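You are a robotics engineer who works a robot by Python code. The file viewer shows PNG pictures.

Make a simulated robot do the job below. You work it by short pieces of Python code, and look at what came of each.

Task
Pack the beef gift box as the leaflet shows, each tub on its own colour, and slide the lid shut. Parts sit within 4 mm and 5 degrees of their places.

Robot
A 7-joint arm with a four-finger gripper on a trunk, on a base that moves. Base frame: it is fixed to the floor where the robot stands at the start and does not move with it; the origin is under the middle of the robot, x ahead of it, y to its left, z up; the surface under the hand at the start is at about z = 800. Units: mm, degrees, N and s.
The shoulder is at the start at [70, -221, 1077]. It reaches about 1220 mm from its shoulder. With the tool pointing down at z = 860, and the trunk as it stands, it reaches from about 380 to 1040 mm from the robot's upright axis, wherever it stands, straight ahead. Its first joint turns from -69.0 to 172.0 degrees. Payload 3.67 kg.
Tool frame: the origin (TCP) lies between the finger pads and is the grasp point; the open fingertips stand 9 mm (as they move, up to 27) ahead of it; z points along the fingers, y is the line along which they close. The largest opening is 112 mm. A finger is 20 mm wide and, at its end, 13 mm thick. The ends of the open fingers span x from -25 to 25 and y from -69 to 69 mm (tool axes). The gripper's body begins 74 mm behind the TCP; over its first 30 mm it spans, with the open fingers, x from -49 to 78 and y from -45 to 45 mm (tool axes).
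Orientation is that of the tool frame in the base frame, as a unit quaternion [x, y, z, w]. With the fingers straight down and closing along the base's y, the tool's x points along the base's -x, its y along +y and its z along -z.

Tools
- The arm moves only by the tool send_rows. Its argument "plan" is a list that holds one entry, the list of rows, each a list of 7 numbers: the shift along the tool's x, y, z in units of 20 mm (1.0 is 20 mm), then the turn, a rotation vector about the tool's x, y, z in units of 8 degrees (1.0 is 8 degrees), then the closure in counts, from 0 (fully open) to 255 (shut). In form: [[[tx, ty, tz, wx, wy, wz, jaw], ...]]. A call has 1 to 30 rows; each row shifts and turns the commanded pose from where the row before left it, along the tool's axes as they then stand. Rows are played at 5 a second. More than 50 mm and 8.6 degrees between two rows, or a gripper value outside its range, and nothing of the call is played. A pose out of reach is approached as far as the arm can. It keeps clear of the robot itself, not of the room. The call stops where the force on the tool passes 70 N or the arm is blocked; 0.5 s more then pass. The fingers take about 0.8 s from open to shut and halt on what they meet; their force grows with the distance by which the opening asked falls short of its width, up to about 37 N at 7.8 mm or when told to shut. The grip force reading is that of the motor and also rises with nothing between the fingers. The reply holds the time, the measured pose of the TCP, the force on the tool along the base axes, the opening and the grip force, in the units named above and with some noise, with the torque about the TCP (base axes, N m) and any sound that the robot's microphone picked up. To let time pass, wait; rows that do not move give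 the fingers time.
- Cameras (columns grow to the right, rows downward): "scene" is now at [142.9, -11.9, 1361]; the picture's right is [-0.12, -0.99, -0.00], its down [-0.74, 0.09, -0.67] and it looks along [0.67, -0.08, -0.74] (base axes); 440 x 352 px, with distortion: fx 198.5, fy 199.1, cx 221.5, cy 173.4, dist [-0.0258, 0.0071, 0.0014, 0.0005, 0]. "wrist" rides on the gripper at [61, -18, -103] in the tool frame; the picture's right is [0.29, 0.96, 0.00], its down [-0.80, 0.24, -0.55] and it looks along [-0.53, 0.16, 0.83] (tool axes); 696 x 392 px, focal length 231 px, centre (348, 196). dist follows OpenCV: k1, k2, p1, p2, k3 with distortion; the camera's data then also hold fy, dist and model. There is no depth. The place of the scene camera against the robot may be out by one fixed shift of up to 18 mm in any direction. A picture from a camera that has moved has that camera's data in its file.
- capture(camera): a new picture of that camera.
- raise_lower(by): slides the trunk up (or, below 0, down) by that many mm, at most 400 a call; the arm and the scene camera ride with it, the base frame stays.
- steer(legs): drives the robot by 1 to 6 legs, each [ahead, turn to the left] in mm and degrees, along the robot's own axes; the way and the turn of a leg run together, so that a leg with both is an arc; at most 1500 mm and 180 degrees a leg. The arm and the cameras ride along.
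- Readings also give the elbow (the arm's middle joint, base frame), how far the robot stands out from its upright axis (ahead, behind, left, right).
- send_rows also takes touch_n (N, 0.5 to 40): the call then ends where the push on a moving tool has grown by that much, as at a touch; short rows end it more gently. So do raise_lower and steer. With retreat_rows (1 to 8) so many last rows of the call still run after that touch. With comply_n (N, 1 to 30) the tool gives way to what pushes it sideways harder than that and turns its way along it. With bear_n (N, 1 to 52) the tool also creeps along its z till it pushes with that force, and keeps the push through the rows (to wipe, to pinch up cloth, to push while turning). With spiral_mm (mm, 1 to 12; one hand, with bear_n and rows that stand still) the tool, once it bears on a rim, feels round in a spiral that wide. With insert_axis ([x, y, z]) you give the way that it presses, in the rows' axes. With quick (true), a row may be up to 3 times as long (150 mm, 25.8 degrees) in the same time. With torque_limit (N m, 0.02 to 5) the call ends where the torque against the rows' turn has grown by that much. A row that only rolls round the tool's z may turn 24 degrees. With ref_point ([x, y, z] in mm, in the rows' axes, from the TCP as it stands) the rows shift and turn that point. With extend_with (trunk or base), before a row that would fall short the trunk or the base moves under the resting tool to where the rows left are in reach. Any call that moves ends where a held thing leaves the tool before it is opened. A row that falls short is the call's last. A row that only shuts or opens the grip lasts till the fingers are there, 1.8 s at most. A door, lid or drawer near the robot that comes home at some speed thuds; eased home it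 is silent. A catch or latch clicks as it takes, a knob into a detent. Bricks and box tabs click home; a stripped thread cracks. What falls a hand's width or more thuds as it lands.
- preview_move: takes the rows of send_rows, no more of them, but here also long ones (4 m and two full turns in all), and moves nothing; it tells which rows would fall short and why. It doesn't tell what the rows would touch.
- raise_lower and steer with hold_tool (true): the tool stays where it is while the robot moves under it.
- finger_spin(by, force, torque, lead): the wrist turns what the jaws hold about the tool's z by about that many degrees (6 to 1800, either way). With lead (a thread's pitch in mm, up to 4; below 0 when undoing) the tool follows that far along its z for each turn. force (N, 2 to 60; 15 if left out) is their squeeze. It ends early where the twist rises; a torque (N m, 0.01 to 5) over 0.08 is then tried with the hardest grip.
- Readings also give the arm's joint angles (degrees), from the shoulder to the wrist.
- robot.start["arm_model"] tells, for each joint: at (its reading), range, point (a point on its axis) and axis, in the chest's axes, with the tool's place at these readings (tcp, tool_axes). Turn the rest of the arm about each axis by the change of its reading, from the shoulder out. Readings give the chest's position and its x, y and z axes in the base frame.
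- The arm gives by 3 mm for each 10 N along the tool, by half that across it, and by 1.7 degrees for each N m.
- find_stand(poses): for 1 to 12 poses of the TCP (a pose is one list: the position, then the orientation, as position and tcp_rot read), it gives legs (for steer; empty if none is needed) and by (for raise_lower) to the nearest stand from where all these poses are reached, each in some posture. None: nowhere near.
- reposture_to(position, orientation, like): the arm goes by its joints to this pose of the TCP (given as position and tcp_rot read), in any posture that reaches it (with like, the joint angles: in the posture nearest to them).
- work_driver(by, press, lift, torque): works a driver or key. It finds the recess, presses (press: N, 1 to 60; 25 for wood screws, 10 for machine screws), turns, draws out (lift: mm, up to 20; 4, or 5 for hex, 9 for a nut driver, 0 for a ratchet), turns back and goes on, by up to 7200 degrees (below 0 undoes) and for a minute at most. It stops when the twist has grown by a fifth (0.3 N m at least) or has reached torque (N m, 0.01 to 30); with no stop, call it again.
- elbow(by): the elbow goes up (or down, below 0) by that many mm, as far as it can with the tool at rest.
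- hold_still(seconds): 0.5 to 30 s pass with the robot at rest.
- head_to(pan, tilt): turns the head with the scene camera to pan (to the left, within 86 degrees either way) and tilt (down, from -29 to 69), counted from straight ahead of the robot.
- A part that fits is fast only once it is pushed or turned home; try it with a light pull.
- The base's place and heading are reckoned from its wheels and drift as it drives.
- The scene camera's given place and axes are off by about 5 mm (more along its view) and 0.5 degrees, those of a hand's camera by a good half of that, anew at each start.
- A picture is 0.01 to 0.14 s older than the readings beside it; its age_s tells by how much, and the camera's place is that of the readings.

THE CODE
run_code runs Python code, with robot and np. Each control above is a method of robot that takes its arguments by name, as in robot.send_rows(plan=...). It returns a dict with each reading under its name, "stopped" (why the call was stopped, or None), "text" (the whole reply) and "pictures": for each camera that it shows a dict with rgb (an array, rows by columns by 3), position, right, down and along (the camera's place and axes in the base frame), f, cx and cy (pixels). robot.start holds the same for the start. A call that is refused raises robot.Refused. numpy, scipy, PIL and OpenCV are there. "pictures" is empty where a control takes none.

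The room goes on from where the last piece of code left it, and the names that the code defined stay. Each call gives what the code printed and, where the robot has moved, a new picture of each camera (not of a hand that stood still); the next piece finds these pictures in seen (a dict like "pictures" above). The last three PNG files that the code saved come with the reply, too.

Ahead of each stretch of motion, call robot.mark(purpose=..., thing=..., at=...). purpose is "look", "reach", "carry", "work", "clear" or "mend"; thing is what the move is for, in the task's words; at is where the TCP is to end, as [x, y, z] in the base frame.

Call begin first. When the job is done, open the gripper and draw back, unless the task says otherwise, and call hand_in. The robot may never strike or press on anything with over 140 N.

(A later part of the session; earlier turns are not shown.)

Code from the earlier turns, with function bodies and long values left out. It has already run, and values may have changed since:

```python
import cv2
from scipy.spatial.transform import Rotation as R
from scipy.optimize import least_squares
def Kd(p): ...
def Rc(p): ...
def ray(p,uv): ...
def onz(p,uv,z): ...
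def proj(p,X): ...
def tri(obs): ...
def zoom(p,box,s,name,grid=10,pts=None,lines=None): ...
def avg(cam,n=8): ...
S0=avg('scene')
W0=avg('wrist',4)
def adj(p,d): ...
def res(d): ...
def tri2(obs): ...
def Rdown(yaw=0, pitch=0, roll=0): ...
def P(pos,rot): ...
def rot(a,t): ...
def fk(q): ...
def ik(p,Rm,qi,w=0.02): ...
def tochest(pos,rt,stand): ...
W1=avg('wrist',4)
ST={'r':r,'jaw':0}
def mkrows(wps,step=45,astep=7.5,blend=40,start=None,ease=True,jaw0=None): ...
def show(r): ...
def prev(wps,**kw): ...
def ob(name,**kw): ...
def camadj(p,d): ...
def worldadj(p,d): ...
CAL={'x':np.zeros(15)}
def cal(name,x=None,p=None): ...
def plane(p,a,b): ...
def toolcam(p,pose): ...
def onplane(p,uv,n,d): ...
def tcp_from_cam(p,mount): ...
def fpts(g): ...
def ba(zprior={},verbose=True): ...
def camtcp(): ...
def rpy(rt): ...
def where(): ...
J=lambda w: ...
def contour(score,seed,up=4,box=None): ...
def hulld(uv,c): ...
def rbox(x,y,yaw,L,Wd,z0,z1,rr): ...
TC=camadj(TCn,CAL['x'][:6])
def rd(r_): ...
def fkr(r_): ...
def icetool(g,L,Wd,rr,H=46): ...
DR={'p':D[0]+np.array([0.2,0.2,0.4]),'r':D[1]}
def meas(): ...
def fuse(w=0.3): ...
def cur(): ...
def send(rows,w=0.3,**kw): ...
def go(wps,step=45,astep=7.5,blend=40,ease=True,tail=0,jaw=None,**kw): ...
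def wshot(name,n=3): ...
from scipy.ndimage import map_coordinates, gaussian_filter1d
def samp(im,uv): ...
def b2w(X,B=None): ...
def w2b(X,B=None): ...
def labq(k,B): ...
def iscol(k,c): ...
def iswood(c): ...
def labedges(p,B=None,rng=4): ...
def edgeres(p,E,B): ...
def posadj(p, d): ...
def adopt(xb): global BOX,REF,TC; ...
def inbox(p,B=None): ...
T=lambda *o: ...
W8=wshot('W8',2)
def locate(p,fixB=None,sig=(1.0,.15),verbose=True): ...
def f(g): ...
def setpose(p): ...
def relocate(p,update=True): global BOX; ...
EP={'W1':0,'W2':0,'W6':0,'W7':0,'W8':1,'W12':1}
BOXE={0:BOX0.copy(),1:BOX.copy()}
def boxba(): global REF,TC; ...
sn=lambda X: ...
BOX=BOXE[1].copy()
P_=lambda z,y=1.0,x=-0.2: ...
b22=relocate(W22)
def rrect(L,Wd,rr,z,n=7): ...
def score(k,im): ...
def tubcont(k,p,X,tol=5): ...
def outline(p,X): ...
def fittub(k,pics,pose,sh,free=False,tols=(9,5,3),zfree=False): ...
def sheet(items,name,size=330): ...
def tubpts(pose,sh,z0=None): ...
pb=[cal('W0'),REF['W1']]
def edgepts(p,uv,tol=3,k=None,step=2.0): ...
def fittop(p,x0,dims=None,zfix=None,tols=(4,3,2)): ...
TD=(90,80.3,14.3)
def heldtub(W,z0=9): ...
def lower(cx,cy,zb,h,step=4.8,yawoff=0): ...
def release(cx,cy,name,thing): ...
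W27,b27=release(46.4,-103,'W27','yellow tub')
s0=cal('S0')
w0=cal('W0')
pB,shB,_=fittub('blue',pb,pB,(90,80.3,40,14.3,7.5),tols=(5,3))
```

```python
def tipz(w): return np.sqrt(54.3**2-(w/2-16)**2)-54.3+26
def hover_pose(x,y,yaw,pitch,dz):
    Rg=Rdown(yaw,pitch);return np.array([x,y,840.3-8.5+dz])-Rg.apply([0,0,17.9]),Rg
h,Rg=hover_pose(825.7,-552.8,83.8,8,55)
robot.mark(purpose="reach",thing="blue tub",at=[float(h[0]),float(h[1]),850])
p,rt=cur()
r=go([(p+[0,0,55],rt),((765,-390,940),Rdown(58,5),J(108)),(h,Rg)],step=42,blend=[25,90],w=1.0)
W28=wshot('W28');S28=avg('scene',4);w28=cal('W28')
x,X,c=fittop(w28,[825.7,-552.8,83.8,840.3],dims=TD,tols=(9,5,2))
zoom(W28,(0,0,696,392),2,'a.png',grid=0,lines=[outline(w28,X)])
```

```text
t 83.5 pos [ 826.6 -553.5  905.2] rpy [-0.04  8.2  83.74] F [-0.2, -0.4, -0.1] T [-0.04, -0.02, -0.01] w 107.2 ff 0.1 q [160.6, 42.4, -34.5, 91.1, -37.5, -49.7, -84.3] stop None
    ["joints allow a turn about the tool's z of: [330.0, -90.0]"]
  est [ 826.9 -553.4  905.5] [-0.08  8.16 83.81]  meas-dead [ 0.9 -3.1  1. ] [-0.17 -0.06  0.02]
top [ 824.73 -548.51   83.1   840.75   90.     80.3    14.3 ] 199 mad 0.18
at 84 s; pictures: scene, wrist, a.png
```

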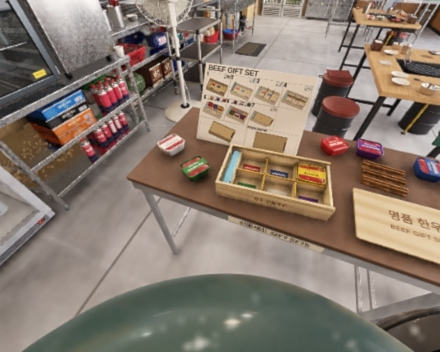

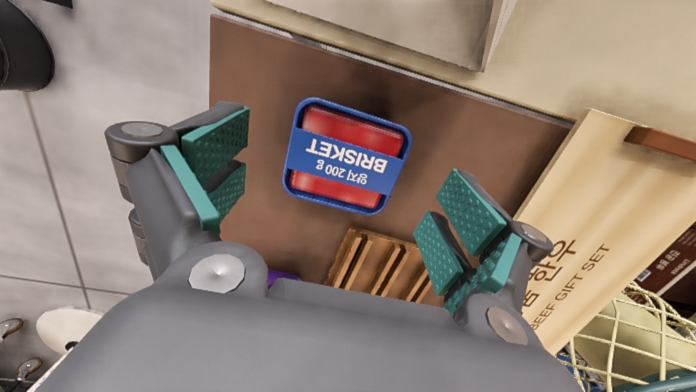

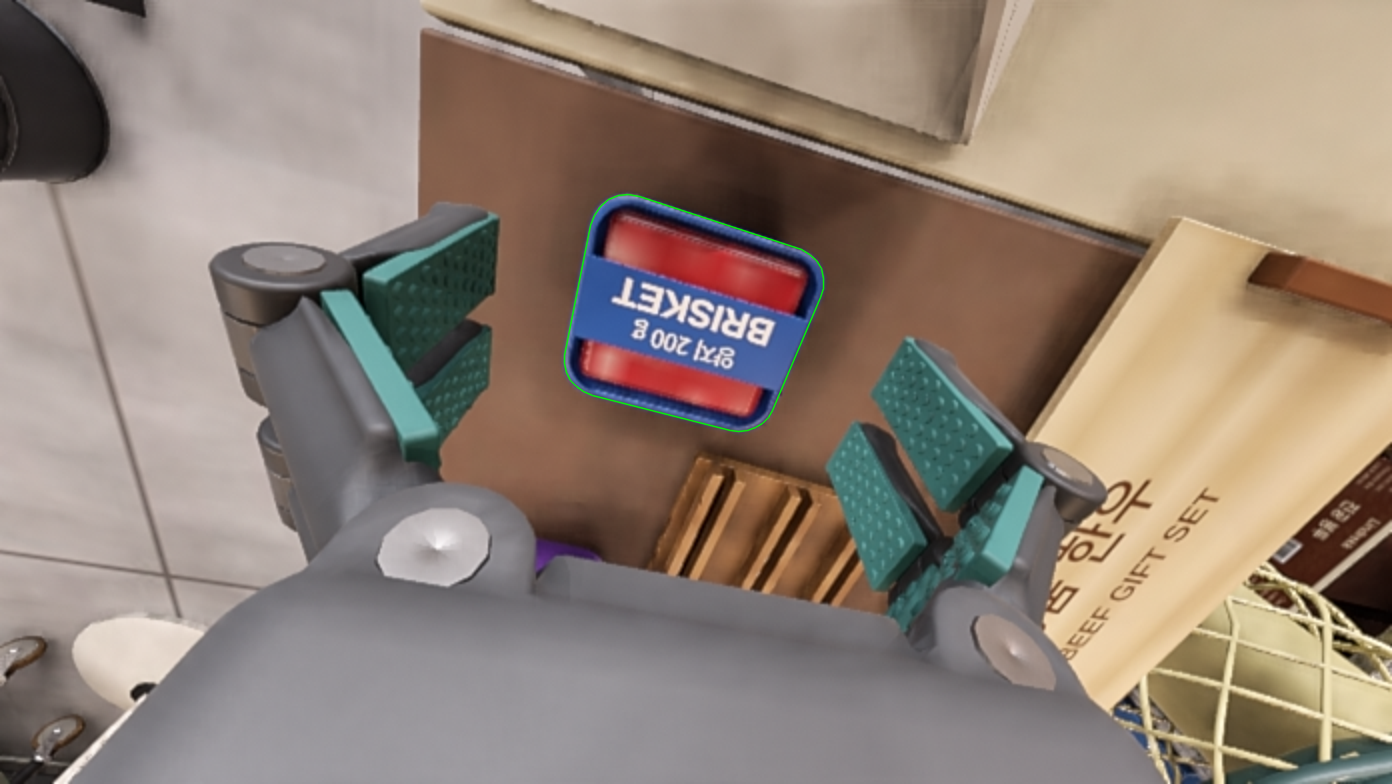

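```python
def heldtub(W,pitch=0,z0=9):
    Q=R.from_euler('y',pitch,degrees=True).as_matrix()
    t=dict(TC);t['rgb']=W['rgb'];t['position']=Q@TC['position'];t['right'],t['down'],t['along']=(Q@Rc(TC)).T
    x,X,c=fittop(t,[0,0,0,z0],dims=TD,tols=(8,4,2));return x,outline(t,X)
def grab(x,pitch):
    Rg=Rdown(x[2],pitch);g=np.array([x[0],x[1],x[3]-8.5])-Rg.apply([0,0,17.9])
    r=go([(g,Rg,J(102))],step=22)
    r=send([[0]*6+[J(85.5)]]*2);return r
r=grab(x,8)
assert 87<r['width']<92 and not r['stopped']
p,rt=cur();Rb=Rdown(BOX[3],8);t=b2w([46.5+2.5,0,121])
robot.mark(purpose="carry",thing="blue tub",at=[float(t[0]),float(t[1]),870])
r=go([(p+[0,0,30],rt),(p+[-5,25,90],rt),((675,-130,942),Rdown(10,8)),(t,Rb)],step=42,blend=[10,40,70],w=1.0)
W29=wshot('W29');b29=relocate(W29)
h29,ol=heldtub(W29,8)
zoom(W29,(0,0,696,392),2,'a.png',grid=0,lines=[ol]);print(r['chest position'])
```

```text
t 85.8 pos [ 825.6 -544.1  845.7] rpy [ 0.21  7.65 83.43] F [-0.6, -0.2, 0.2] T [-0.01, -0.01, 0.0] w 102.6 ff 0.0 q [155.5, 45.1, -32.7, 91.0, -37.8, -45.5, -82.8] stop None
    ["joints allow a turn about the tool's z of: [320.0, -100.0]"]
  est [ 825.1 -545.3  849.1] [ 0.07  7.89 83.19]  meas-dead [ 0.4  2.4 -3. ] [0.4  0.19 0.28]
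t 87.2 pos [ 824.6 -541.9  848.1] rpy [ 0.04  7.96 83.5 ] F [0.2, -0.4, -2.5] T [0.01, -0.02, -0.01] w 89.4 ff 17.6 q [155.5, 44.7, -32.8, 91.3, -37.9, -45.3, -82.5] stop None
    ['mean force: [-0.18, -0.03, -0.24]', "joints allow a turn about the tool's z of: [320.0, -100.0]"]
  est [ 825.  -544.4  849.1] [ 0.08  7.91 83.25]  meas-dead [-0.3  3.  -0. ] [-0.08  0.03  0.21]
t 91.1 pos [660.6 -26.9 927.4] rpy [0.01 7.68 0.12] F [0.0, 0.2, -2.7] T [0.01, 0.0, -0.02] w 89.4 ff 17.6 q [152.3, -5.7, -14.5, 120.6, 19.8, -43.1, -2.6] stop None
    ["joints allow a turn about the tool's z of: [30.0, -240.0]"]
  est [660.5 -26.6 927.7] [-0.06  7.79  0.11]  meas-dead [-1.6  2.2  0.5] [-0.05 -0.21 -0.19]
relocate n 133 dbox [-0.53  0.83 -0.05] dtool z,rx,ry [ 0.31 -0.04 -0.01] rms 0.12 box [612.61 -28.22 806.2    0.27]
  tool in box [ 47.9   1.4 121.8] [-0.1   7.78 -0.16]
top [ 2.54 -0.46  0.3   7.83 90.   80.3  14.3 ] 201 mad 0.2
[0.7, -0.9, 1077.2]
at 91 s; pictures: scene, wrist, a.png
```

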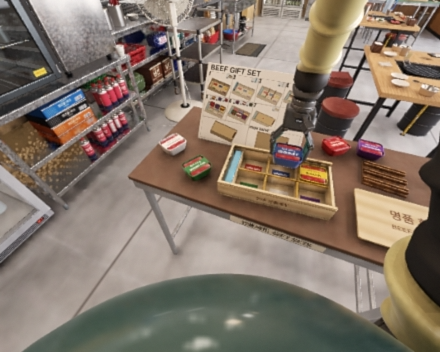

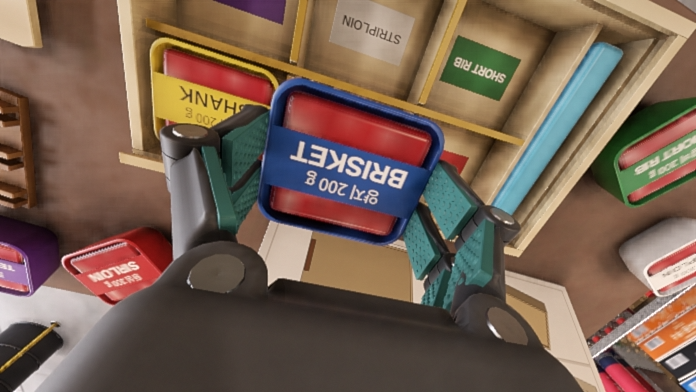

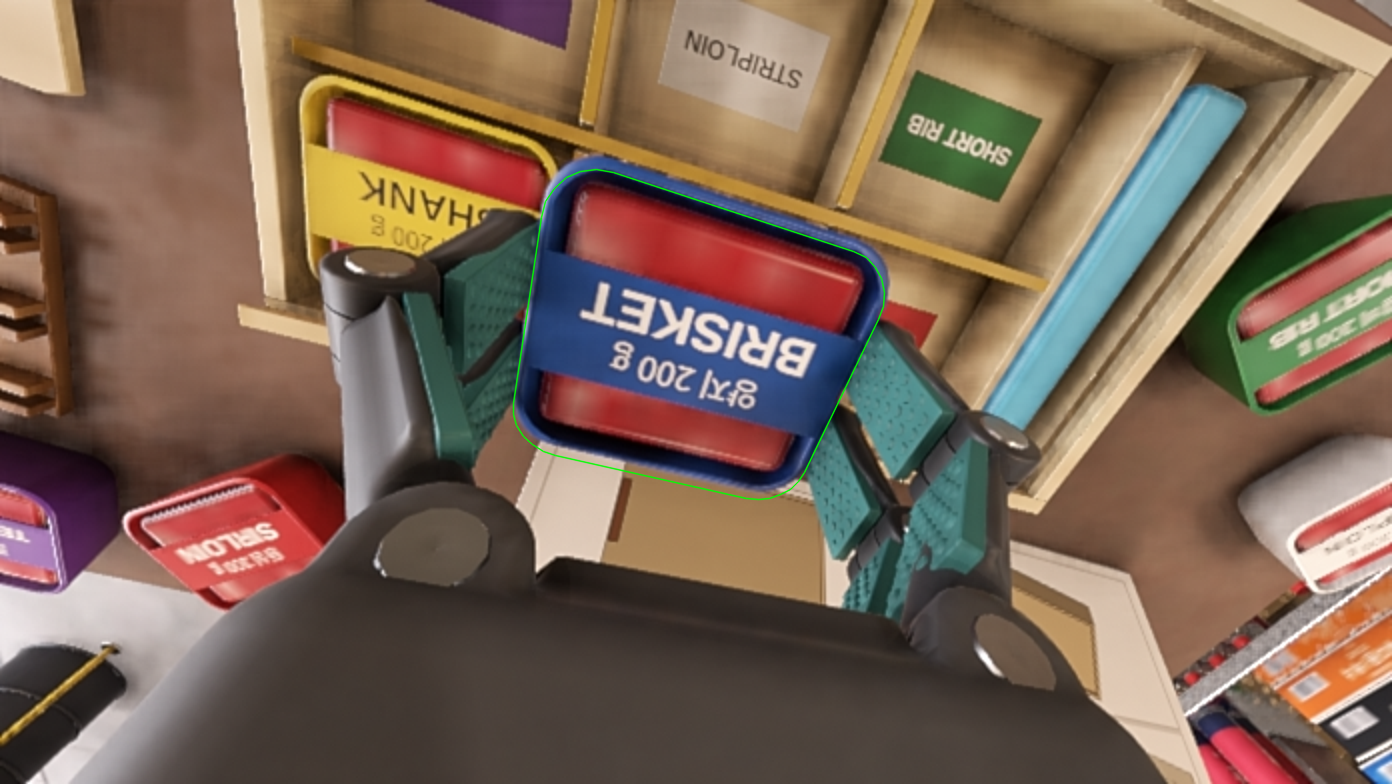

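```python
def heldtub(W,pitch=0,x0=0,z0=9):
    Q=R.from_euler('y',pitch,degrees=True).as_matrix()
    t=dict(TC);t['rgb']=W['rgb'];t['position']=Q@TC['position'];t['right'],t['down'],t['along']=(Q@Rc(TC)).T
    mk=lambda x:R.from_euler('zyx',[x[2],x[4],x[5]],degrees=True).apply(rrect(*TD,0))+[x[0],x[1],x[3]]
    x=np.array([x0,-.4,0,z0,0,0.])
    for tol in (7,4,2):
        c=edgepts(t,outline(t,mk(x)),tol)
        o=least_squares(lambda v:np.r_[hulld(proj(t,mk(v)),c),v[4:]/3],x,loss='cauchy',f_scale=.4);x=o.x
    print('held',x.round(2),len(c),'mad',np.median(np.abs(o.fun)).round(2));return x,outline(t,mk(x))
h29,ol=heldtub(W29,8,x0=6.5)
zoom(W29,(200,40,500,280),4,'a.png',grid=0,lines=[ol])
```

```text
held [ 6.2  -0.47 -0.06  7.93 -0.63 -0.23] 276 mad 0.28
at 91 s; pictures: a.png
```

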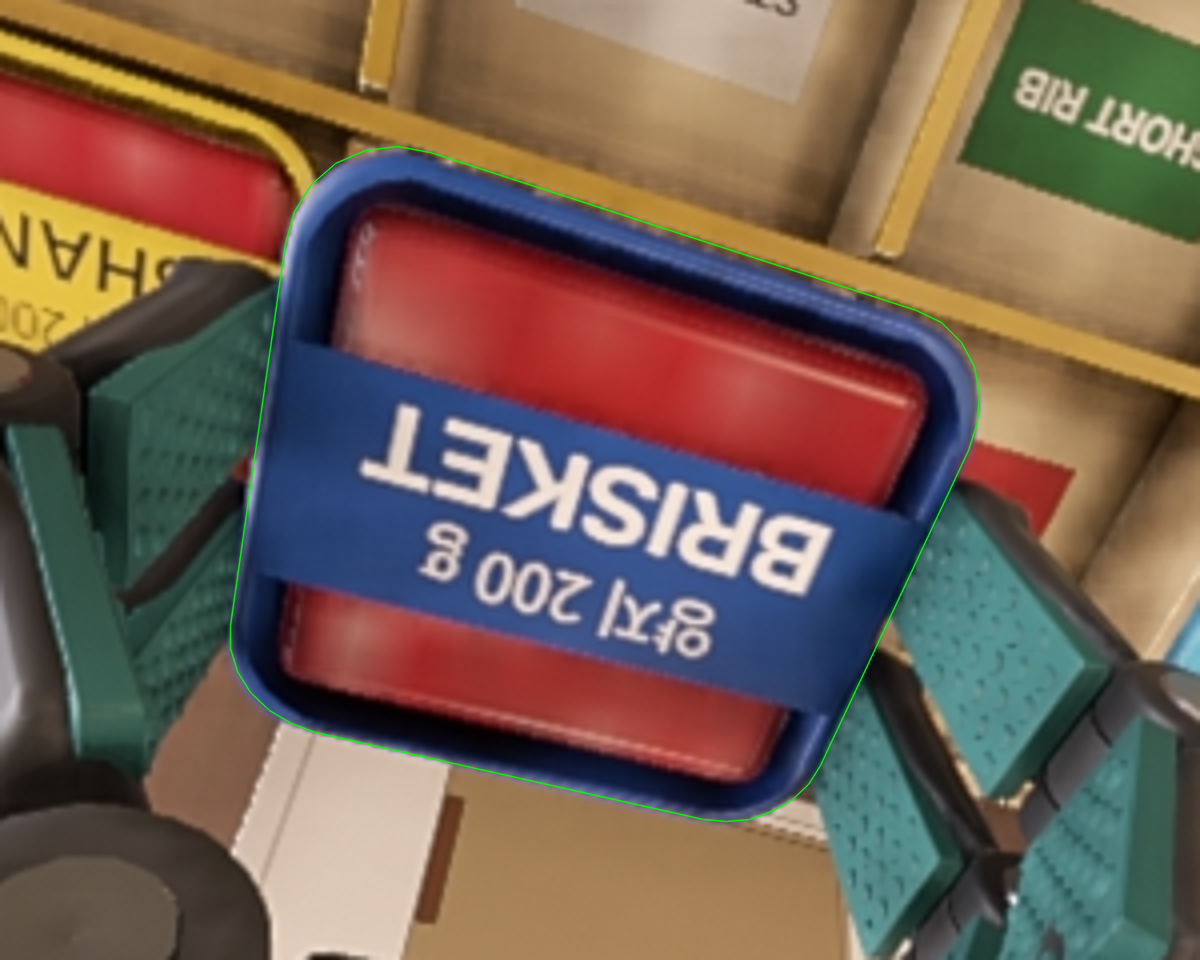

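```python
def lower(cx,cy,zb,h,pitch=0,step=4.8):
    Rl=Rdown(BOX[3]+h[2]);off=Rl.apply([h[0],h[1],0]);Rb=Rdown(BOX[3]+h[2],pitch)
    z0=w2b(DR['p'])[2]
    A=b2w([cx,cy,z0-4])-off;B=b2w([cx,cy,zb+5])-off;C=b2w([cx,cy,zb])-off
    rows=mkrows([(A,Rb)],step=5,ease=False)+mkrows([(B,Rb)],step=step,ease=False,start=(A,Rb))+mkrows([(C,Rb)],step=2.5,ease=False,start=(B,Rb))
    r=send(rows,touch_n=4);print('  in box',w2b(DR['p']).round(1));return r
r=lower(46.5,0,63.5,h29,8)
W30=wshot('W30',2);b30=relocate(W30)
e=w2b(DR['p'])[:2]+[-h29[0],h29[1]]-[46.5,0];print('err',e)
if not r['stopped'] and np.abs(e).max()<1.8:
    W31,b31=release(46.4,0,'W31','blue tub')
```

```text
t 94.5 pos [666.6 -26.1 869.7] rpy [0.02 7.68 0.23] F [0.4, 0.6, -2.2] T [-0.02, -0.02, 0.02] w 89.4 ff 17.9 q [146.7, -3.6, -13.4, 120.4, 20.5, -37.0, -3.4] stop None
    ["joints allow a turn about the tool's z of: [50.0, -240.0]"]
  est [665.9 -27.4 869.7] [-0.    7.93  0.21]  meas-dead [2.  0.3 0.1] [-0.   -0.24  0.  ]
  in box [53.3  0.6 63.5]
relocate n 156 dbox [-0.73  1.94  0.1 ] dtool z,rx,ry [-0.31  0.89 -0.41] rms 0.51 box [611.88 -26.28 806.2    0.37]
  tool in box [54.  -1.5 63.2] [ 0.9   7.52 -0.03]
err [ 1.3057217  -1.93969844]
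at 94 s; pictures: scene, wrist
```

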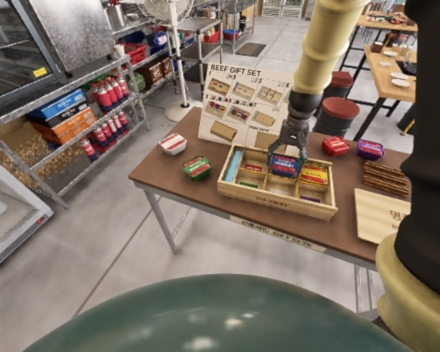

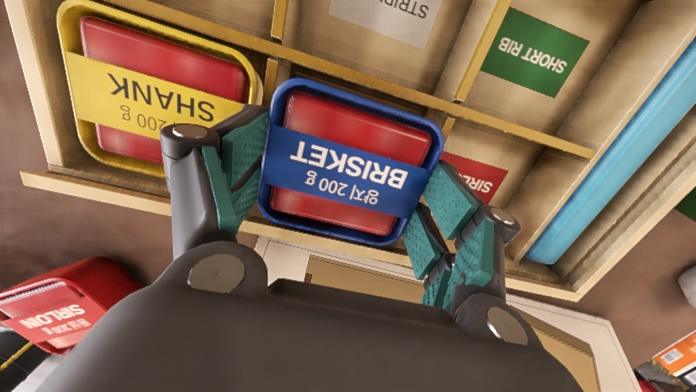

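```python
BOX=np.r_[612.61,-28.22,806.2,0.27,BOX[4:]];DR['p'],DR['r']=W30['pose'][0].copy(),W30['pose'][1]
COVER={'yellow','blue'};TUBS={'yellow':np.array([45.84,-101.84,-0.42,40.15])}
def gmask(w,extra=None):
    m=np.zeros((392,696),np.uint8)
    cv2.fillPoly(m,[np.array([(20,392),(100,305),(150,282),(175,252),(215,236),(255,245),(272,272),(450,303),(470,288),(510,292),(535,320),(590,392)])],1)
    zt=tipz(w)
    for s in(-1,1):
        A=[(x,s*y,z) for x in(-26,26) for y,z in((w/2-1,zt+2),(w/2+14,zt+2),(w/2-1,zt-50),(w/2+22,zt-42),(w/2+22,zt-58))]
        B=[(x,s*y,z) for x in(-26,26) for y,z in((w/2-4,zt-48),(w/2+21,zt-55),(12,-66),(42,-72))]
        for X in(A,B): cv2.fillConvexPoly(m,outline(TC,np.array(X)).round().astype(np.int32),1)
    if extra is not None: cv2.fillConvexPoly(m,extra.round().astype(np.int32),1)
    return cv2.dilate(m,np.ones((11,11),np.uint8))>0
RIM=np.array([98,196,-160,59,46.])
def rimlines(v):
    xo,yl,yr,zr,zw=v
    return [((xo,yr+5,zr),(xo,yl-3,zr),(1,0,0)),((-xo,yr+5,zr),(-xo,yl-3,zr),(-1,0,0)),((-xo+3,yl,zr),(xo-3,yl,zr),(0,1,0)),((-80,yr,zw),(80,yr,zw),(0,-1,0))]
def linepts(b,A,B,out,mask,tol=3,step=4):
    A,B=np.array(A,float),np.array(B,float)
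    if (b['position']-A)@out>-3: return np.zeros((0,2))
    X=A+(B-A)*np.linspace(0,1,120)[:,None];X=X[(X-b['position'])@b['along']>30]
    if len(X)<3: return np.zeros((0,2))
    uv=proj(b,X);t=uv[-1]-uv[0];t/=np.linalg.norm(t);n=np.array([t[1],-t[0]])
    if n@(proj(b,X[0]+out)[0]-uv[0])<0:n=-n
    d=np.arange(-tol-2,tol+2.01,.25);o=[]
    for c in uv:
        if not(tol+3<c[0]<692-tol and tol+3<c[1]<388-tol) or mask[int(c[1]),int(c[0])]: continue
        pr=np.mean([samp(b['rgb'],c+d[:,None]*n+k*t) for k in(-1,0,1)],0).mean(1)
        g=-gaussian_filter1d(pr,2,order=1);i=8+np.argmax(g[8:-8])
        if i<=8 or i>=len(d)-9 or g[i]<4: continue
        w=g[i-3:i+4].clip(0)**2;o.append(c+n*(d[i-3:i+4]@w/w.sum()))
    return np.array(o).reshape(-1,2)
def lineres(b,A,B,c):
    if len(c)==0: return np.zeros(0)
    n=np.cross(np.array(A)-b['position'],np.array(B)-b['position']);l=Rc(b).T@n
    return ((c[:,0]-b['cx'])*l[0]+(c[:,1]-b['cy'])*l[1]+b['f']*l[2])/np.hypot(l[0],l[1])
bs=[(inbox(REF[n],BOXE[EP[n]]),w) for n,w in(('W1',112),('W2',112),('W6',25),('W8',31),('W12',5),('W13',5),('W16',5),('W17',5),('W21',5))]+[(b22,5),(b27,98)]
LP=[[linepts(b,*L,gmask(w),tol=5) for L in rimlines(RIM)] for b,w in bs]
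o=least_squares(lambda v:np.concatenate([lineres(b,L[0],L[1],c) for (b,w),cs in zip(bs,LP) for L,c in zip(rimlines(v),cs)]),RIM,loss='cauchy',f_scale=.5);RIM=o.x
print(RIM.round(2),np.median(np.abs(o.fun)))
for (b,w),cs in zip(bs,LP): print([(len(c),round(float(np.median(lineres(b,L[0],L[1],c))),1)) for L,c in zip(rimlines(RIM),cs) if len(c)])
tubring=lambda x:R.from_euler('z',x[2],degrees=True).apply(rrect(*TD,0))+[x[0],x[1],x[3]]
def relocate(p,extra=None,update=True,draw=None):
    global BOX
    mask=gmask(ST['r']['width'],extra);free=lambda c:c[~mask[c[:,1].astype(int),c[:,0].astype(int)]] if len(c) else np.zeros((0,2))
    Z=np.r_[0,0,0,0,BOX[4:]]
    def mk(x):
        Bx=BOX.copy();Bx[[0,1,3]]+=x[:3];d=np.r_[0,0,x[3],x[4],x[5],0]
        return inbox(camadj(posadj(p,d),CAL['x'][:6]),Bx),Bx,d
    x=np.zeros(6)
    for tol in(6,3,2):
        b=mk(x)[0]
        E=[e for e in labedges(b,Z,rng=tol) if e[0] not in COVER and not mask[int(e[2][1]),int(e[2][0])]]
        Lp=[linepts(b,*L,mask,tol=tol) for L in rimlines(RIM)]
        Tp={k:free(edgepts(b,outline(b,tubring(v)),min(tol,3),step=3)) for k,v in TUBS.items() if ((tubring(v)-b['position'])@b['along']).min()>30}
        def f(x):
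            b=mk(x)[0]
            return np.concatenate([edgeres(b,E,Z)/.6]+[lineres(b,L[0],L[1],c)/.8 for L,c in zip(rimlines(RIM),Lp)]+[hulld(proj(b,tubring(TUBS[k])),c)/.9 for k,c in Tp.items() if len(c)]+[x[:2]/5,[x[2]/1.5,x[3]/1.],x[4:]/.15])
        def rho(z):
            o=np.array([np.log1p(z),1/(1+z),-1/(1+z)**2]);o[:,-6:]=[z[-6:],np.ones(6),np.zeros(6)];return o
        o=least_squares(f,x,loss=rho);x=o.x
    b,B,d=mk(x)
    print('relocate n',len(E),[len(c) for c in Lp],[len(c) for c in Tp.values()],'dbox',x[:3].round(2),'dtool z,rx,ry',x[3:].round(2),'mad',np.median(np.abs(o.fun)).round(2),'box',B[:4].round(2))
    if update:
        BOX=B;DR['p']=DR['p']+d[:3];DR['r']=R.from_rotvec(np.radians(d[3:]))*DR['r']
        print('  tool in box',w2b(DR['p']).round(1),(rpy(DR['r'])-[0,0,BOX[3]]).round(2))
    if draw: zoom(p,(0,0,696,392),2,draw,grid=0,pts=[e[2] for e in E]+[q for c in Lp for q in c]+[q for c in Tp.values() for q in c])
    return b
b30=relocate(W30,ol,draw='a.png')
e=w2b(DR['p'])[:2]+[-h29[0],h29[1]]-[46.5,0];print('err',e)
```

```text
[  98.48  196.86 -159.83   58.53   46.02] 0.24774315089757992
[(52, 0.3), (120, -0.2), (57, -0.4)]
[(69, 0.2), (47, -0.2), (120, -0.2), (61, 0.3)]
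[(50, -0.1), (54, -0.1)]
[(21, -0.3), (61, 0.2)]
[(29, 0.1), (30, 0.4), (90, 0.3), (67, 0.0)]
[(21, 0.2), (4, 1.9), (57, 0.7)]
[(45, -0.1), (96, -0.4), (97, 0.1)]
[(4, 0.7), (39, -0.3), (93, -0.1)]
[(43, -0.3), (47, -0.0)]
[(23, 0.3), (31, 0.4)]
[(22, -0.2), (14, -0.5), (26, -0.1)]
relocate n 123 [34, 0, 59, 46] [134] dbox [-1.01 -0.29  0.05] dtool z,rx,ry [ 0.49 -0.05 -0.14] mad 0.17 box [611.6  -28.51 806.2    0.32]
  tool in box [54.3  0.8 64. ] [-0.05  7.79 -0.12]
err [1.60012159 0.32992475]
at 94 s; pictures: a.png
```

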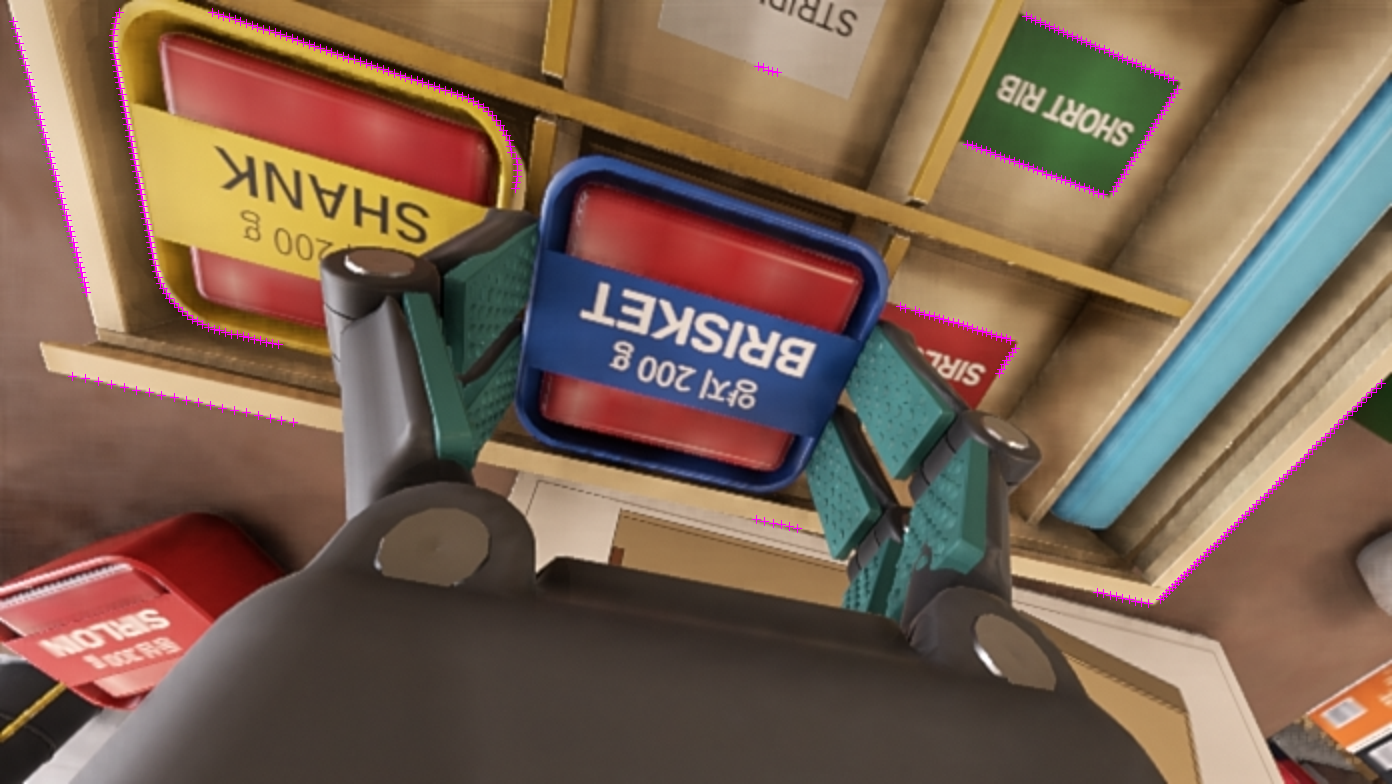

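```python
def release(cx,cy,name,k,shift=None):
    p,rt=cur();robot.mark(purpose="clear",thing=k+" tub",at=[float(p[0]),float(p[1]),float(p[2]+50)])
    rows=[[0]*6+[J(98)]]*2
    if shift is not None: rows=[[*map(float,rt.inv().apply(shift)/20),0,0,0,ST['jaw']]]+rows
    r=send(rows);COVER.add(k)
    W=wshot(name);b=relocate(W)
    x,X,c=fittop(b,[cx,cy,0,40],dims=TD,tols=(6,4,2));print('  off',(x[:2]-[cx,cy]).round(1));TUBS[k]=x[:4]
    zoom(W,(0,0,696,392),2,'a.png',grid=0,lines=[outline(b,X)]);return W,b
W31,b31=release(46.4,0,'W31','blue',shift=[-1.4,-.3,-.5])
```

```text
t 95.3 pos [665.4 -28.2 869.8] rpy [-0.1   8.26  0.22] F [0.0, 0.1, 0.5] T [-0.02, 0.0, 0.02] w 98.2 ff 0.1 q [146.6, -3.6, -13.5, 120.4, 20.3, -37.4, -3.3] stop None
    ['mean force: [-0.23, -0.29, 0.09]', "joints allow a turn about the tool's z of: [50.0, -240.0]"]
  est [664.8 -27.9 869.7] [-0.08  7.92  0.2 ]  meas-dead [ 1.1 -0.6 -0. ] [-0.1   0.42  0.  ]
relocate n 105 [12, 0, 59, 47] [112] dbox [-0.08 -0.02 -0.48] dtool z,rx,ry [ 0.04 -0.26  0.52] mad 0.3 box [611.52 -28.53 806.2   -0.16]
  tool in box [53.3  0.8 63.5] [-0.34  8.44  0.32]
top [47.43 -0.02  0.6  40.22 90.   80.3  14.3 ] 259 mad 0.21
  off [ 1. -0.]
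at 95 s; pictures: scene, wrist, a.png
```

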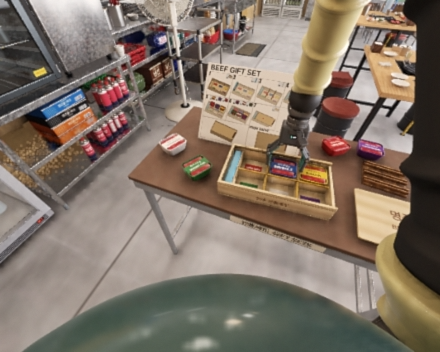

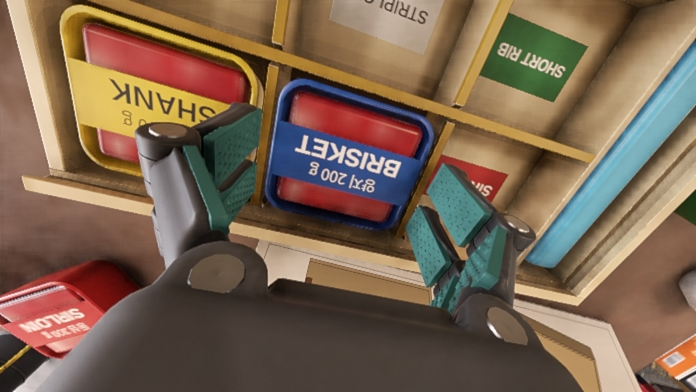

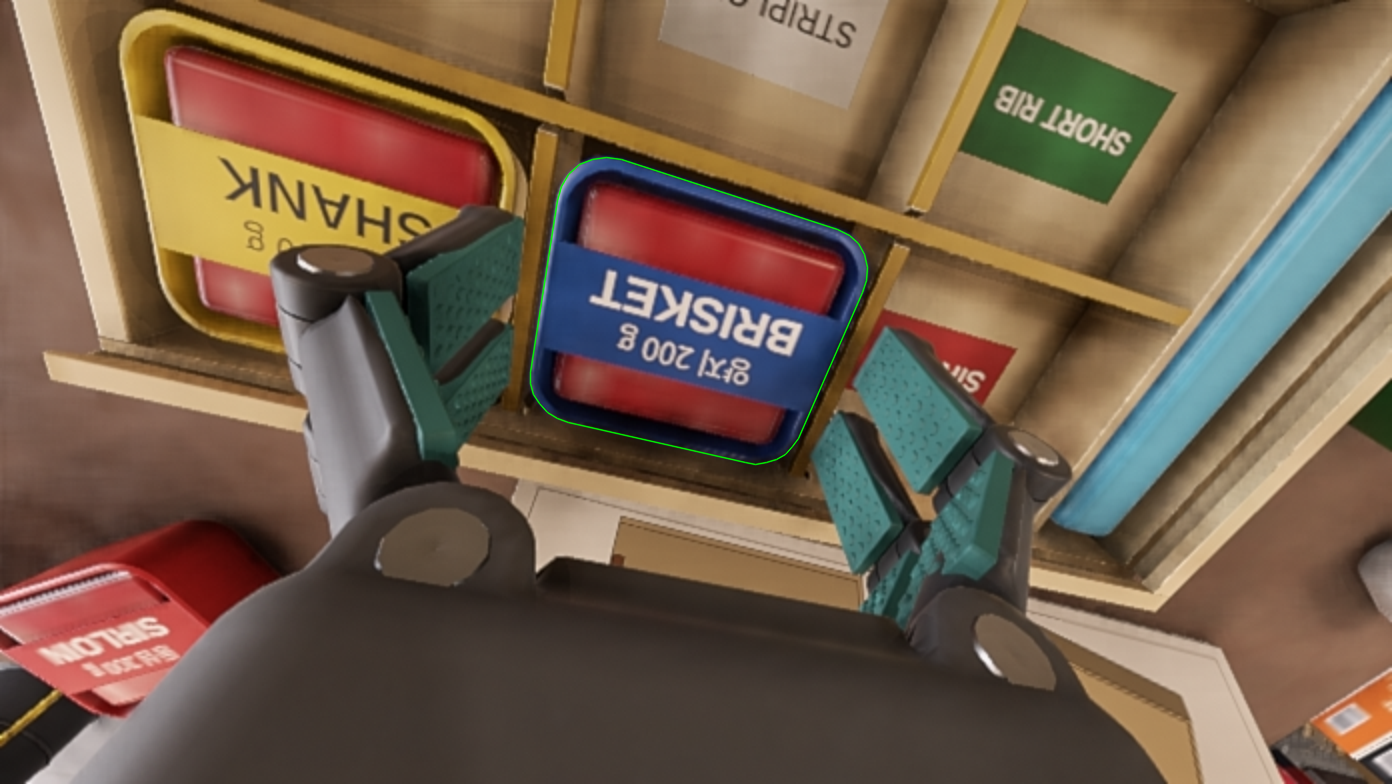

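```python
del TUBS['blue']
setpose(W31);b31=relocate(W31);setpose(W31);b31=relocate(W31,draw='a.png')
x,X,c=fittop(b31,[46.4,0,0,40],dims=TD,tols=(6,4,2));TUBS['blue']=x[:4]
w1=REF['W1'];xr,Xr,c=fittop(w1,[868,-227,37,840.3],dims=TD,zfix=1,tols=(7,4,2))
zoom(W1,(250,140,340,220),8,'b.png',grid=0,lines=[outline(w1,Xr)])
print(onz(w1,[(388.7,176.3),(325.5,228)],803).round())
```

```text
relocate n 106 [12, 0, 59, 47] [112] dbox [-0.08 -0.01  0.  ] dtool z,rx,ry [-0.02 -0.    0.06] mad 0.29 box [611.44 -28.54 806.2   -0.15]
  tool in box [53.4  0.8 63.5] [-0.34  8.5   0.32]
relocate n 106 [12, 0, 59, 47] [113] dbox [-0.02  0.01  0.  ] dtool z,rx,ry [-0.01  0.    0.01] mad 0.28 box [611.43 -28.52 806.2   -0.15]
  tool in box [53.4  0.8 63.5] [-0.34  8.51  0.32]
top [47.49 -0.03  0.6  40.2  90.   80.3  14.3 ] 259 mad 0.21
top [ 864.99 -224.6    34.33  840.3    90.     80.3    14.3 ] 83 mad 0.3
[[756. -79. 803.]
 [945. -90. 803.]]
at 95 s; pictures: a.png, b.png
```

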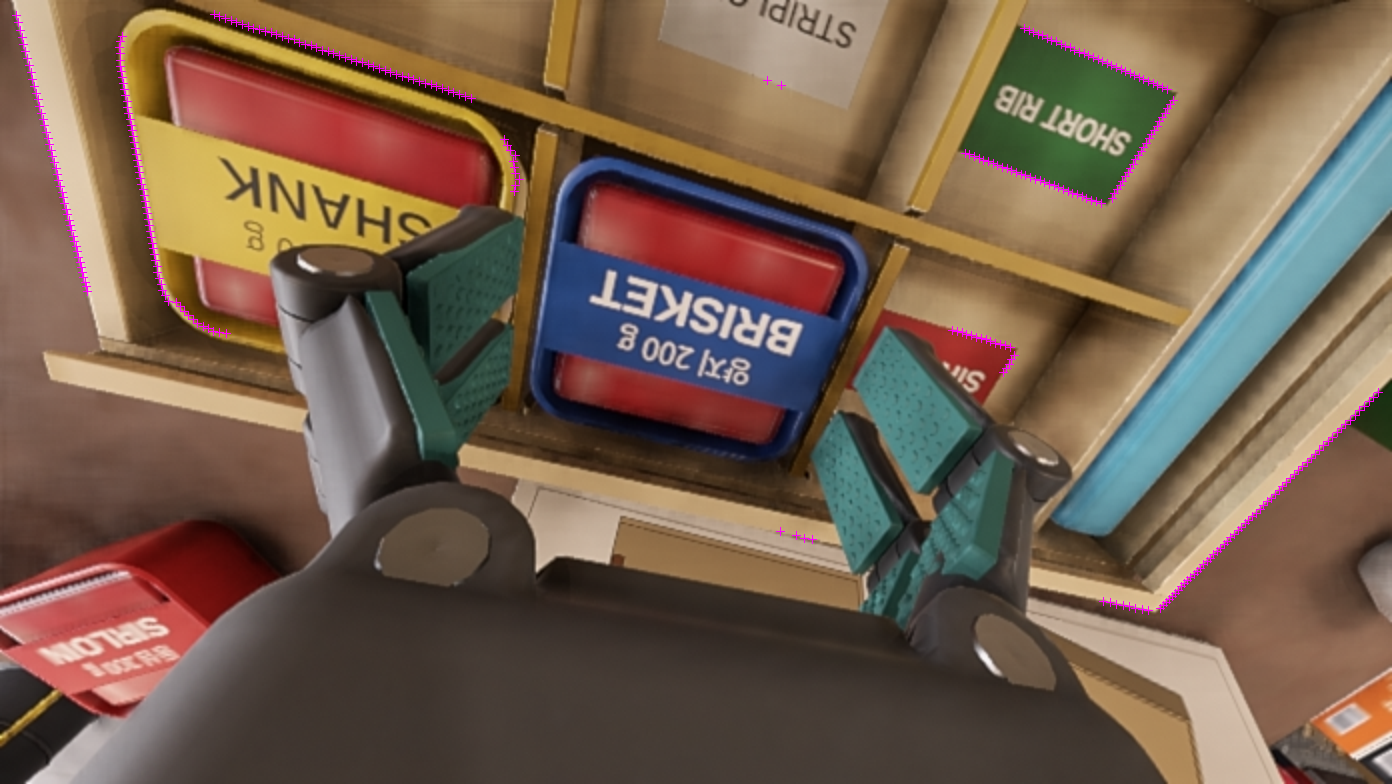

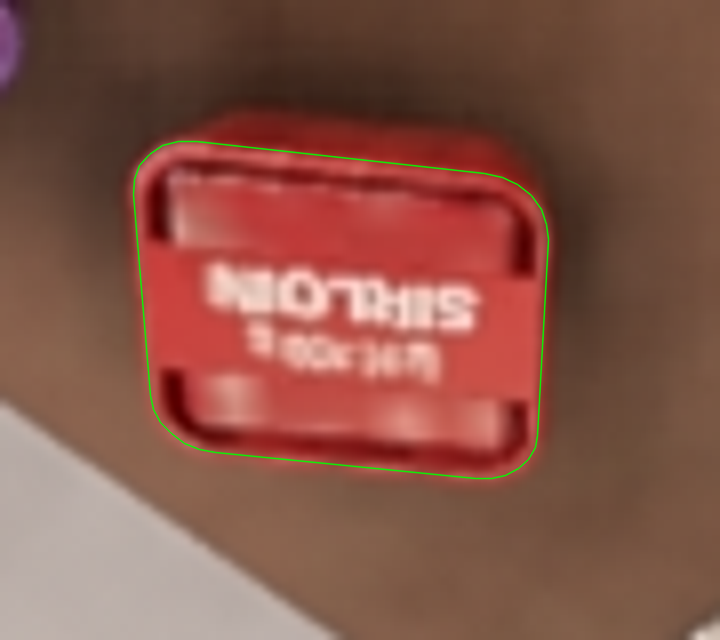

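```python
CS={'yellow':(.5,.5,-1),'blue':(-1,0,1),'red':(1,-1,0),'purple':(0,-1,1),'green':(-1,1,0),'white':(0,0,1)}
KCUR=[None]
_edge0=edgepts
def edgepts(p,uv,tol=3,k=None,step=2.0):
    k=k or KCUR[0]
    if k is None: return _edge0(p,uv,tol,None,step)
    im=p['rgb'];H,Wd=im.shape[:2];c0=uv[:-1].mean(0);out=[]
    L=np.r_[0,np.cumsum(np.linalg.norm(np.diff(uv,axis=0),axis=1))]
    at=lambda s:np.array([np.interp(s%L[-1],L,uv[:,0]),np.interp(s%L[-1],L,uv[:,1])])
    d=np.arange(-tol-2,tol+2.01,.25)
    for s in np.arange(0,L[-1],step):
        c=at(s);t=at(s+1.5)-at(s-1.5);t/=np.linalg.norm(t);n=np.array([t[1],-t[0]])
        if n@(c-c0)<0:n=-n
        if not(tol+3<c[0]<Wd-tol-4 and tol+3<c[1]<H-tol-4):continue
        pr=np.mean([samp(im,c+d[:,None]*n+o*t) for o in(-.8,0,.8)],0)
        G=gaussian_filter1d(pr,2,axis=0,order=1);g=-G@np.array(CS[k]);i=8+np.argmax(g[8:-8])
        if i<=8 or i>=len(d)-9 or g[i]<1.2: continue
        w=np.linalg.norm(G[i-3:i+4],axis=1)**2;out.append(c+n*(d[i-3:i+4]@w/w.sum()))
    return np.array(out).reshape(-1,2)
def relocate(p,extra=None,update=True,draw=None):
    global BOX
    mask=gmask(ST['r']['width'],extra);free=lambda c:c[~mask[c[:,1].astype(int),c[:,0].astype(int)]] if len(c) else np.zeros((0,2))
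    Z=np.r_[0,0,0,0,BOX[4:]]
    def mk(x):
        Bx=BOX.copy();Bx[[0,1,3]]+=x[:3];d=np.r_[0,0,x[3],x[4],x[5],0]
        return inbox(camadj(posadj(p,d),CAL['x'][:6]),Bx),Bx,d
    x=np.zeros(6)
    for tol in(6,4,2):
        b=mk(x)[0]
        E=[e for e in labedges(b,Z,rng=tol) if e[0] not in COVER and not mask[int(e[2][1]),int(e[2][0])]]
        Lp=[linepts(b,*L,mask,tol=tol) for L in rimlines(RIM)]
        Tp={k:free(edgepts(b,outline(b,tubring(v)),min(tol,4),k=k,step=3)) for k,v in TUBS.items() if ((tubring(v)-b['position'])@b['along']).min()>30}
        def f(x):
            b=mk(x)[0]
            return np.concatenate([edgeres(b,E,Z)/.6]+[lineres(b,L[0],L[1],c)/.8 for L,c in zip(rimlines(RIM),Lp)]+[hulld(proj(b,tubring(TUBS[k])),c)/1.2 for k,c in Tp.items() if len(c)]+[x[:2]/5,[x[2]/1.5,x[3]/1.],x[4:]/.2])
        def rho(z):
            o=np.array([np.log1p(z),1/(1+z),-1/(1+z)**2]);o[:,-6:]=[z[-6:],np.ones(6),np.zeros(6)];return o
        o=least_squares(f,x,loss=rho);x=o.x
    b,B,d=mk(x)
    print('relocate n',len(E),[len(c) for c in Lp],[len(c) for c in Tp.values()],'dbox',x[:3].round(2),'dtool z,rx,ry',x[3:].round(2),'mad',np.median(np.abs(o.fun)).round(2),'box',B[:4].round(2))
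    if update:
        BOX=B;DR['p']=DR['p']+d[:3];DR['r']=R.from_rotvec(np.radians(d[3:]))*DR['r']
        print('  tool in box',w2b(DR['p']).round(1),(rpy(DR['r'])-[0,0,BOX[3]]).round(2))
    if draw: zoom(p,(0,0,696,392),2,draw,grid=0,pts=[e[2] for e in E]+[q for c in Lp for q in c]+[q for c in Tp.values() for q in c])
    return b
del TUBS['blue'];BOX[3]=0.3
setpose(W31);b31=relocate(W31)
KCUR[0]='blue';x,X,c=fittop(b31,[46.4,0,0,40],dims=TD,tols=(6,4,2));TUBS['blue']=x[:4]
h,Rg=hover_pose(865,-224.6,34.3,0,55)
robot.mark(purpose="reach",thing="red tub",at=[float(h[0]),float(h[1]),850])
p,rt=cur()
r=go([(p+[0,0,62],rt),((750,-210,940),Rdown(25,2),J(108)),(h,Rg)],step=42,blend=[25,70],w=1.0)
W32=wshot('W32');w32=cal('W32');KCUR[0]='red'
x,X,c=fittop(w32,[865,-224.6,34.3,840.3],dims=TD,tols=(9,5,2))
zoom(W32,(0,0,696,392),2,'a.png',grid=0,lines=[outline(w32,X)])
```

```text
relocate n 109 [26, 0, 59, 49] [135] dbox [1.23 0.44 0.02] dtool z,rx,ry [-0.1   0.16 -0.23] mad 0.1 box [612.66 -28.09 806.2    0.32]
  tool in box [52.2 -0.1 63.4] [-0.18  8.28 -0.13]
top [46.24 -0.7   0.17 40.41 90.   80.3  14.3 ] 258 mad 0.13
t 98.5 pos [ 866.7 -222.6  904. ] rpy [ 0.34 -0.46 34.3 ] F [0.2, -0.1, -0.1] T [0.0, 0.03, 0.0] w 107.0 ff 0.0 q [144.6, 19.2, -21.3, 97.7, -2.6, -42.5, -36.4] stop None
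    ["joints allow a turn about the tool's z of: [260.0, -180.0]"]
  est [ 866.6 -222.8  904.8] [ 0.29 -0.48 34.31]  meas-dead [1.6 1.8 0.1] [ 0.51 -0.23  0.01]
top [ 865.5  -221.97   34.85  839.87   90.     80.3    14.3 ] 207 mad 0.06
at 99 s; pictures: scene, wrist, a.png
```

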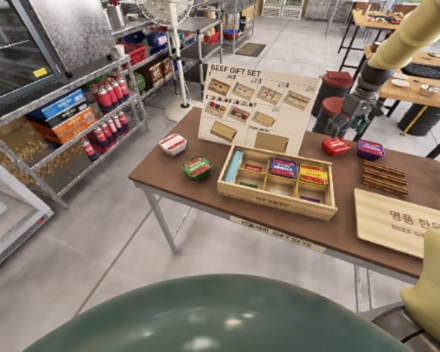

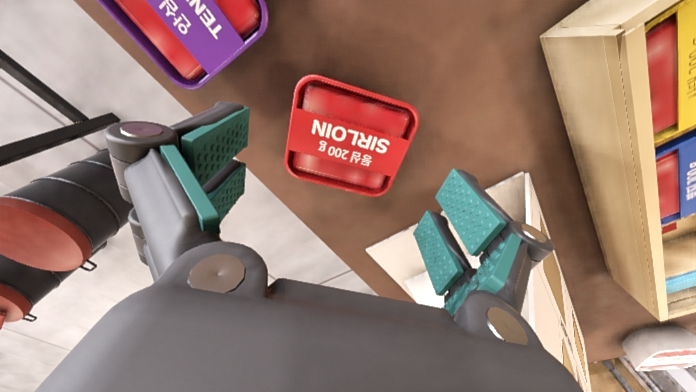

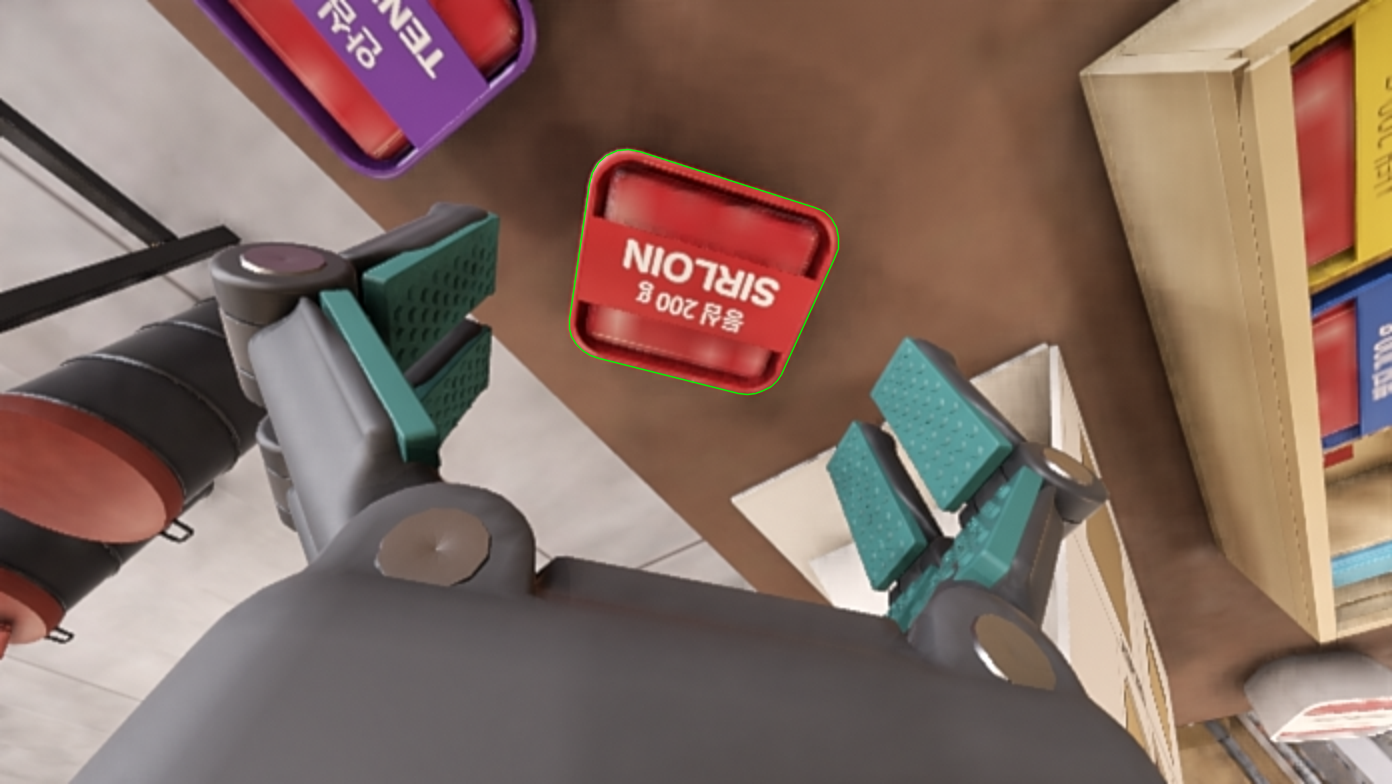

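```python
r=grab(x,0)
assert 87<r['width']<92 and not r['stopped']
p,rt=cur();Rb=Rdown(BOX[3]);t=b2w([46.5,103,120])
robot.mark(purpose="carry",thing="red tub",at=[float(t[0]),float(t[1]),870])
r=go([(p+[0,0,30],rt),(p+[-15,0,90],rt),((695,-190,942),Rdown(15)),((660,20,938),Rb),(t,Rb)],step=42,blend=[10,35,90,30],w=1.0)
W33=wshot('W33');h33,ol=heldtub(W33);b33=relocate(W33,ol)
zoom(W33,(0,0,696,392),2,'a.png',grid=0,lines=[ol])
zoom(W8,(335,0,455,90),11,'b.png',grid=5)
zoom(W8,(300,170,400,275),11,'c.png',grid=5)
```

```text
t 99.9 pos [ 865.2 -222.3  847.8] rpy [ 0.14  0.07 35.02] F [0.2, -0.6, 0.5] T [-0.01, -0.01, 0.0] w 102.3 ff 0.0 q [140.1, 20.4, -20.0, 98.1, -3.1, -38.1, -36.7] stop None
    ["joints allow a turn about the tool's z of: [260.0, -180.0]"]
  est [ 865.3 -222.   849. ] [ 0.02  0.03 34.93]  meas-dead [-0.7 -0.3 -1. ] [0.01 0.12 0.28]
t 100.6 pos [ 864.9 -222.6  848.8] rpy [ 0.07  0.22 35.02] F [-0.4, -0.8, 1.9] T [0.04, -0.01, -0.04] w 89.5 ff 14.3 q [140.1, 20.3, -20.1, 98.1, -3.1, -38.1, -36.7] stop None
    ['mean force: [-0.24, -0.01, 0.52]', "joints allow a turn about the tool's z of: [260.0, -180.0]"]
  est [ 864.9 -222.2  848.9] [ 0.    0.08 35.  ]  meas-dead [-1.2 -0.6 -0. ] [-0.15  0.11  0.24]
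t 103.9 pos [658.   74.5 925.6] rpy [0.   0.11 0.34] F [0.0, -0.7, -2.8] T [0.01, -0.03, 0.02] w 89.5 ff 14.7 q [153.0, -13.1, -6.5, 119.8, 24.9, -36.6, 3.6] stop None
    ["joints allow a turn about the tool's z of: [0.0, -250.0]"]
  est [658.1  74.6 925.3] [-0.06  0.05  0.36]  meas-dead [-0.5 -0.5 -0.9] [-0.06  0.05  0.04]
held [-0.86 -0.4   0.26  8.77  0.15  0.22] 273 mad 0.16
relocate n 52 [29, 0, 62, 0] [87, 88] dbox [-0.04 -0.54 -0.06] dtool z,rx,ry [ 0.42 -0.1   0.01] mad 0.06 box [612.61 -28.63 806.2    0.27]
  tool in box [ 46.  103.  119.5] [-0.15  0.06  0.09]
at 104 s; pictures: scene, wrist, a.png, b.png, c.png
```

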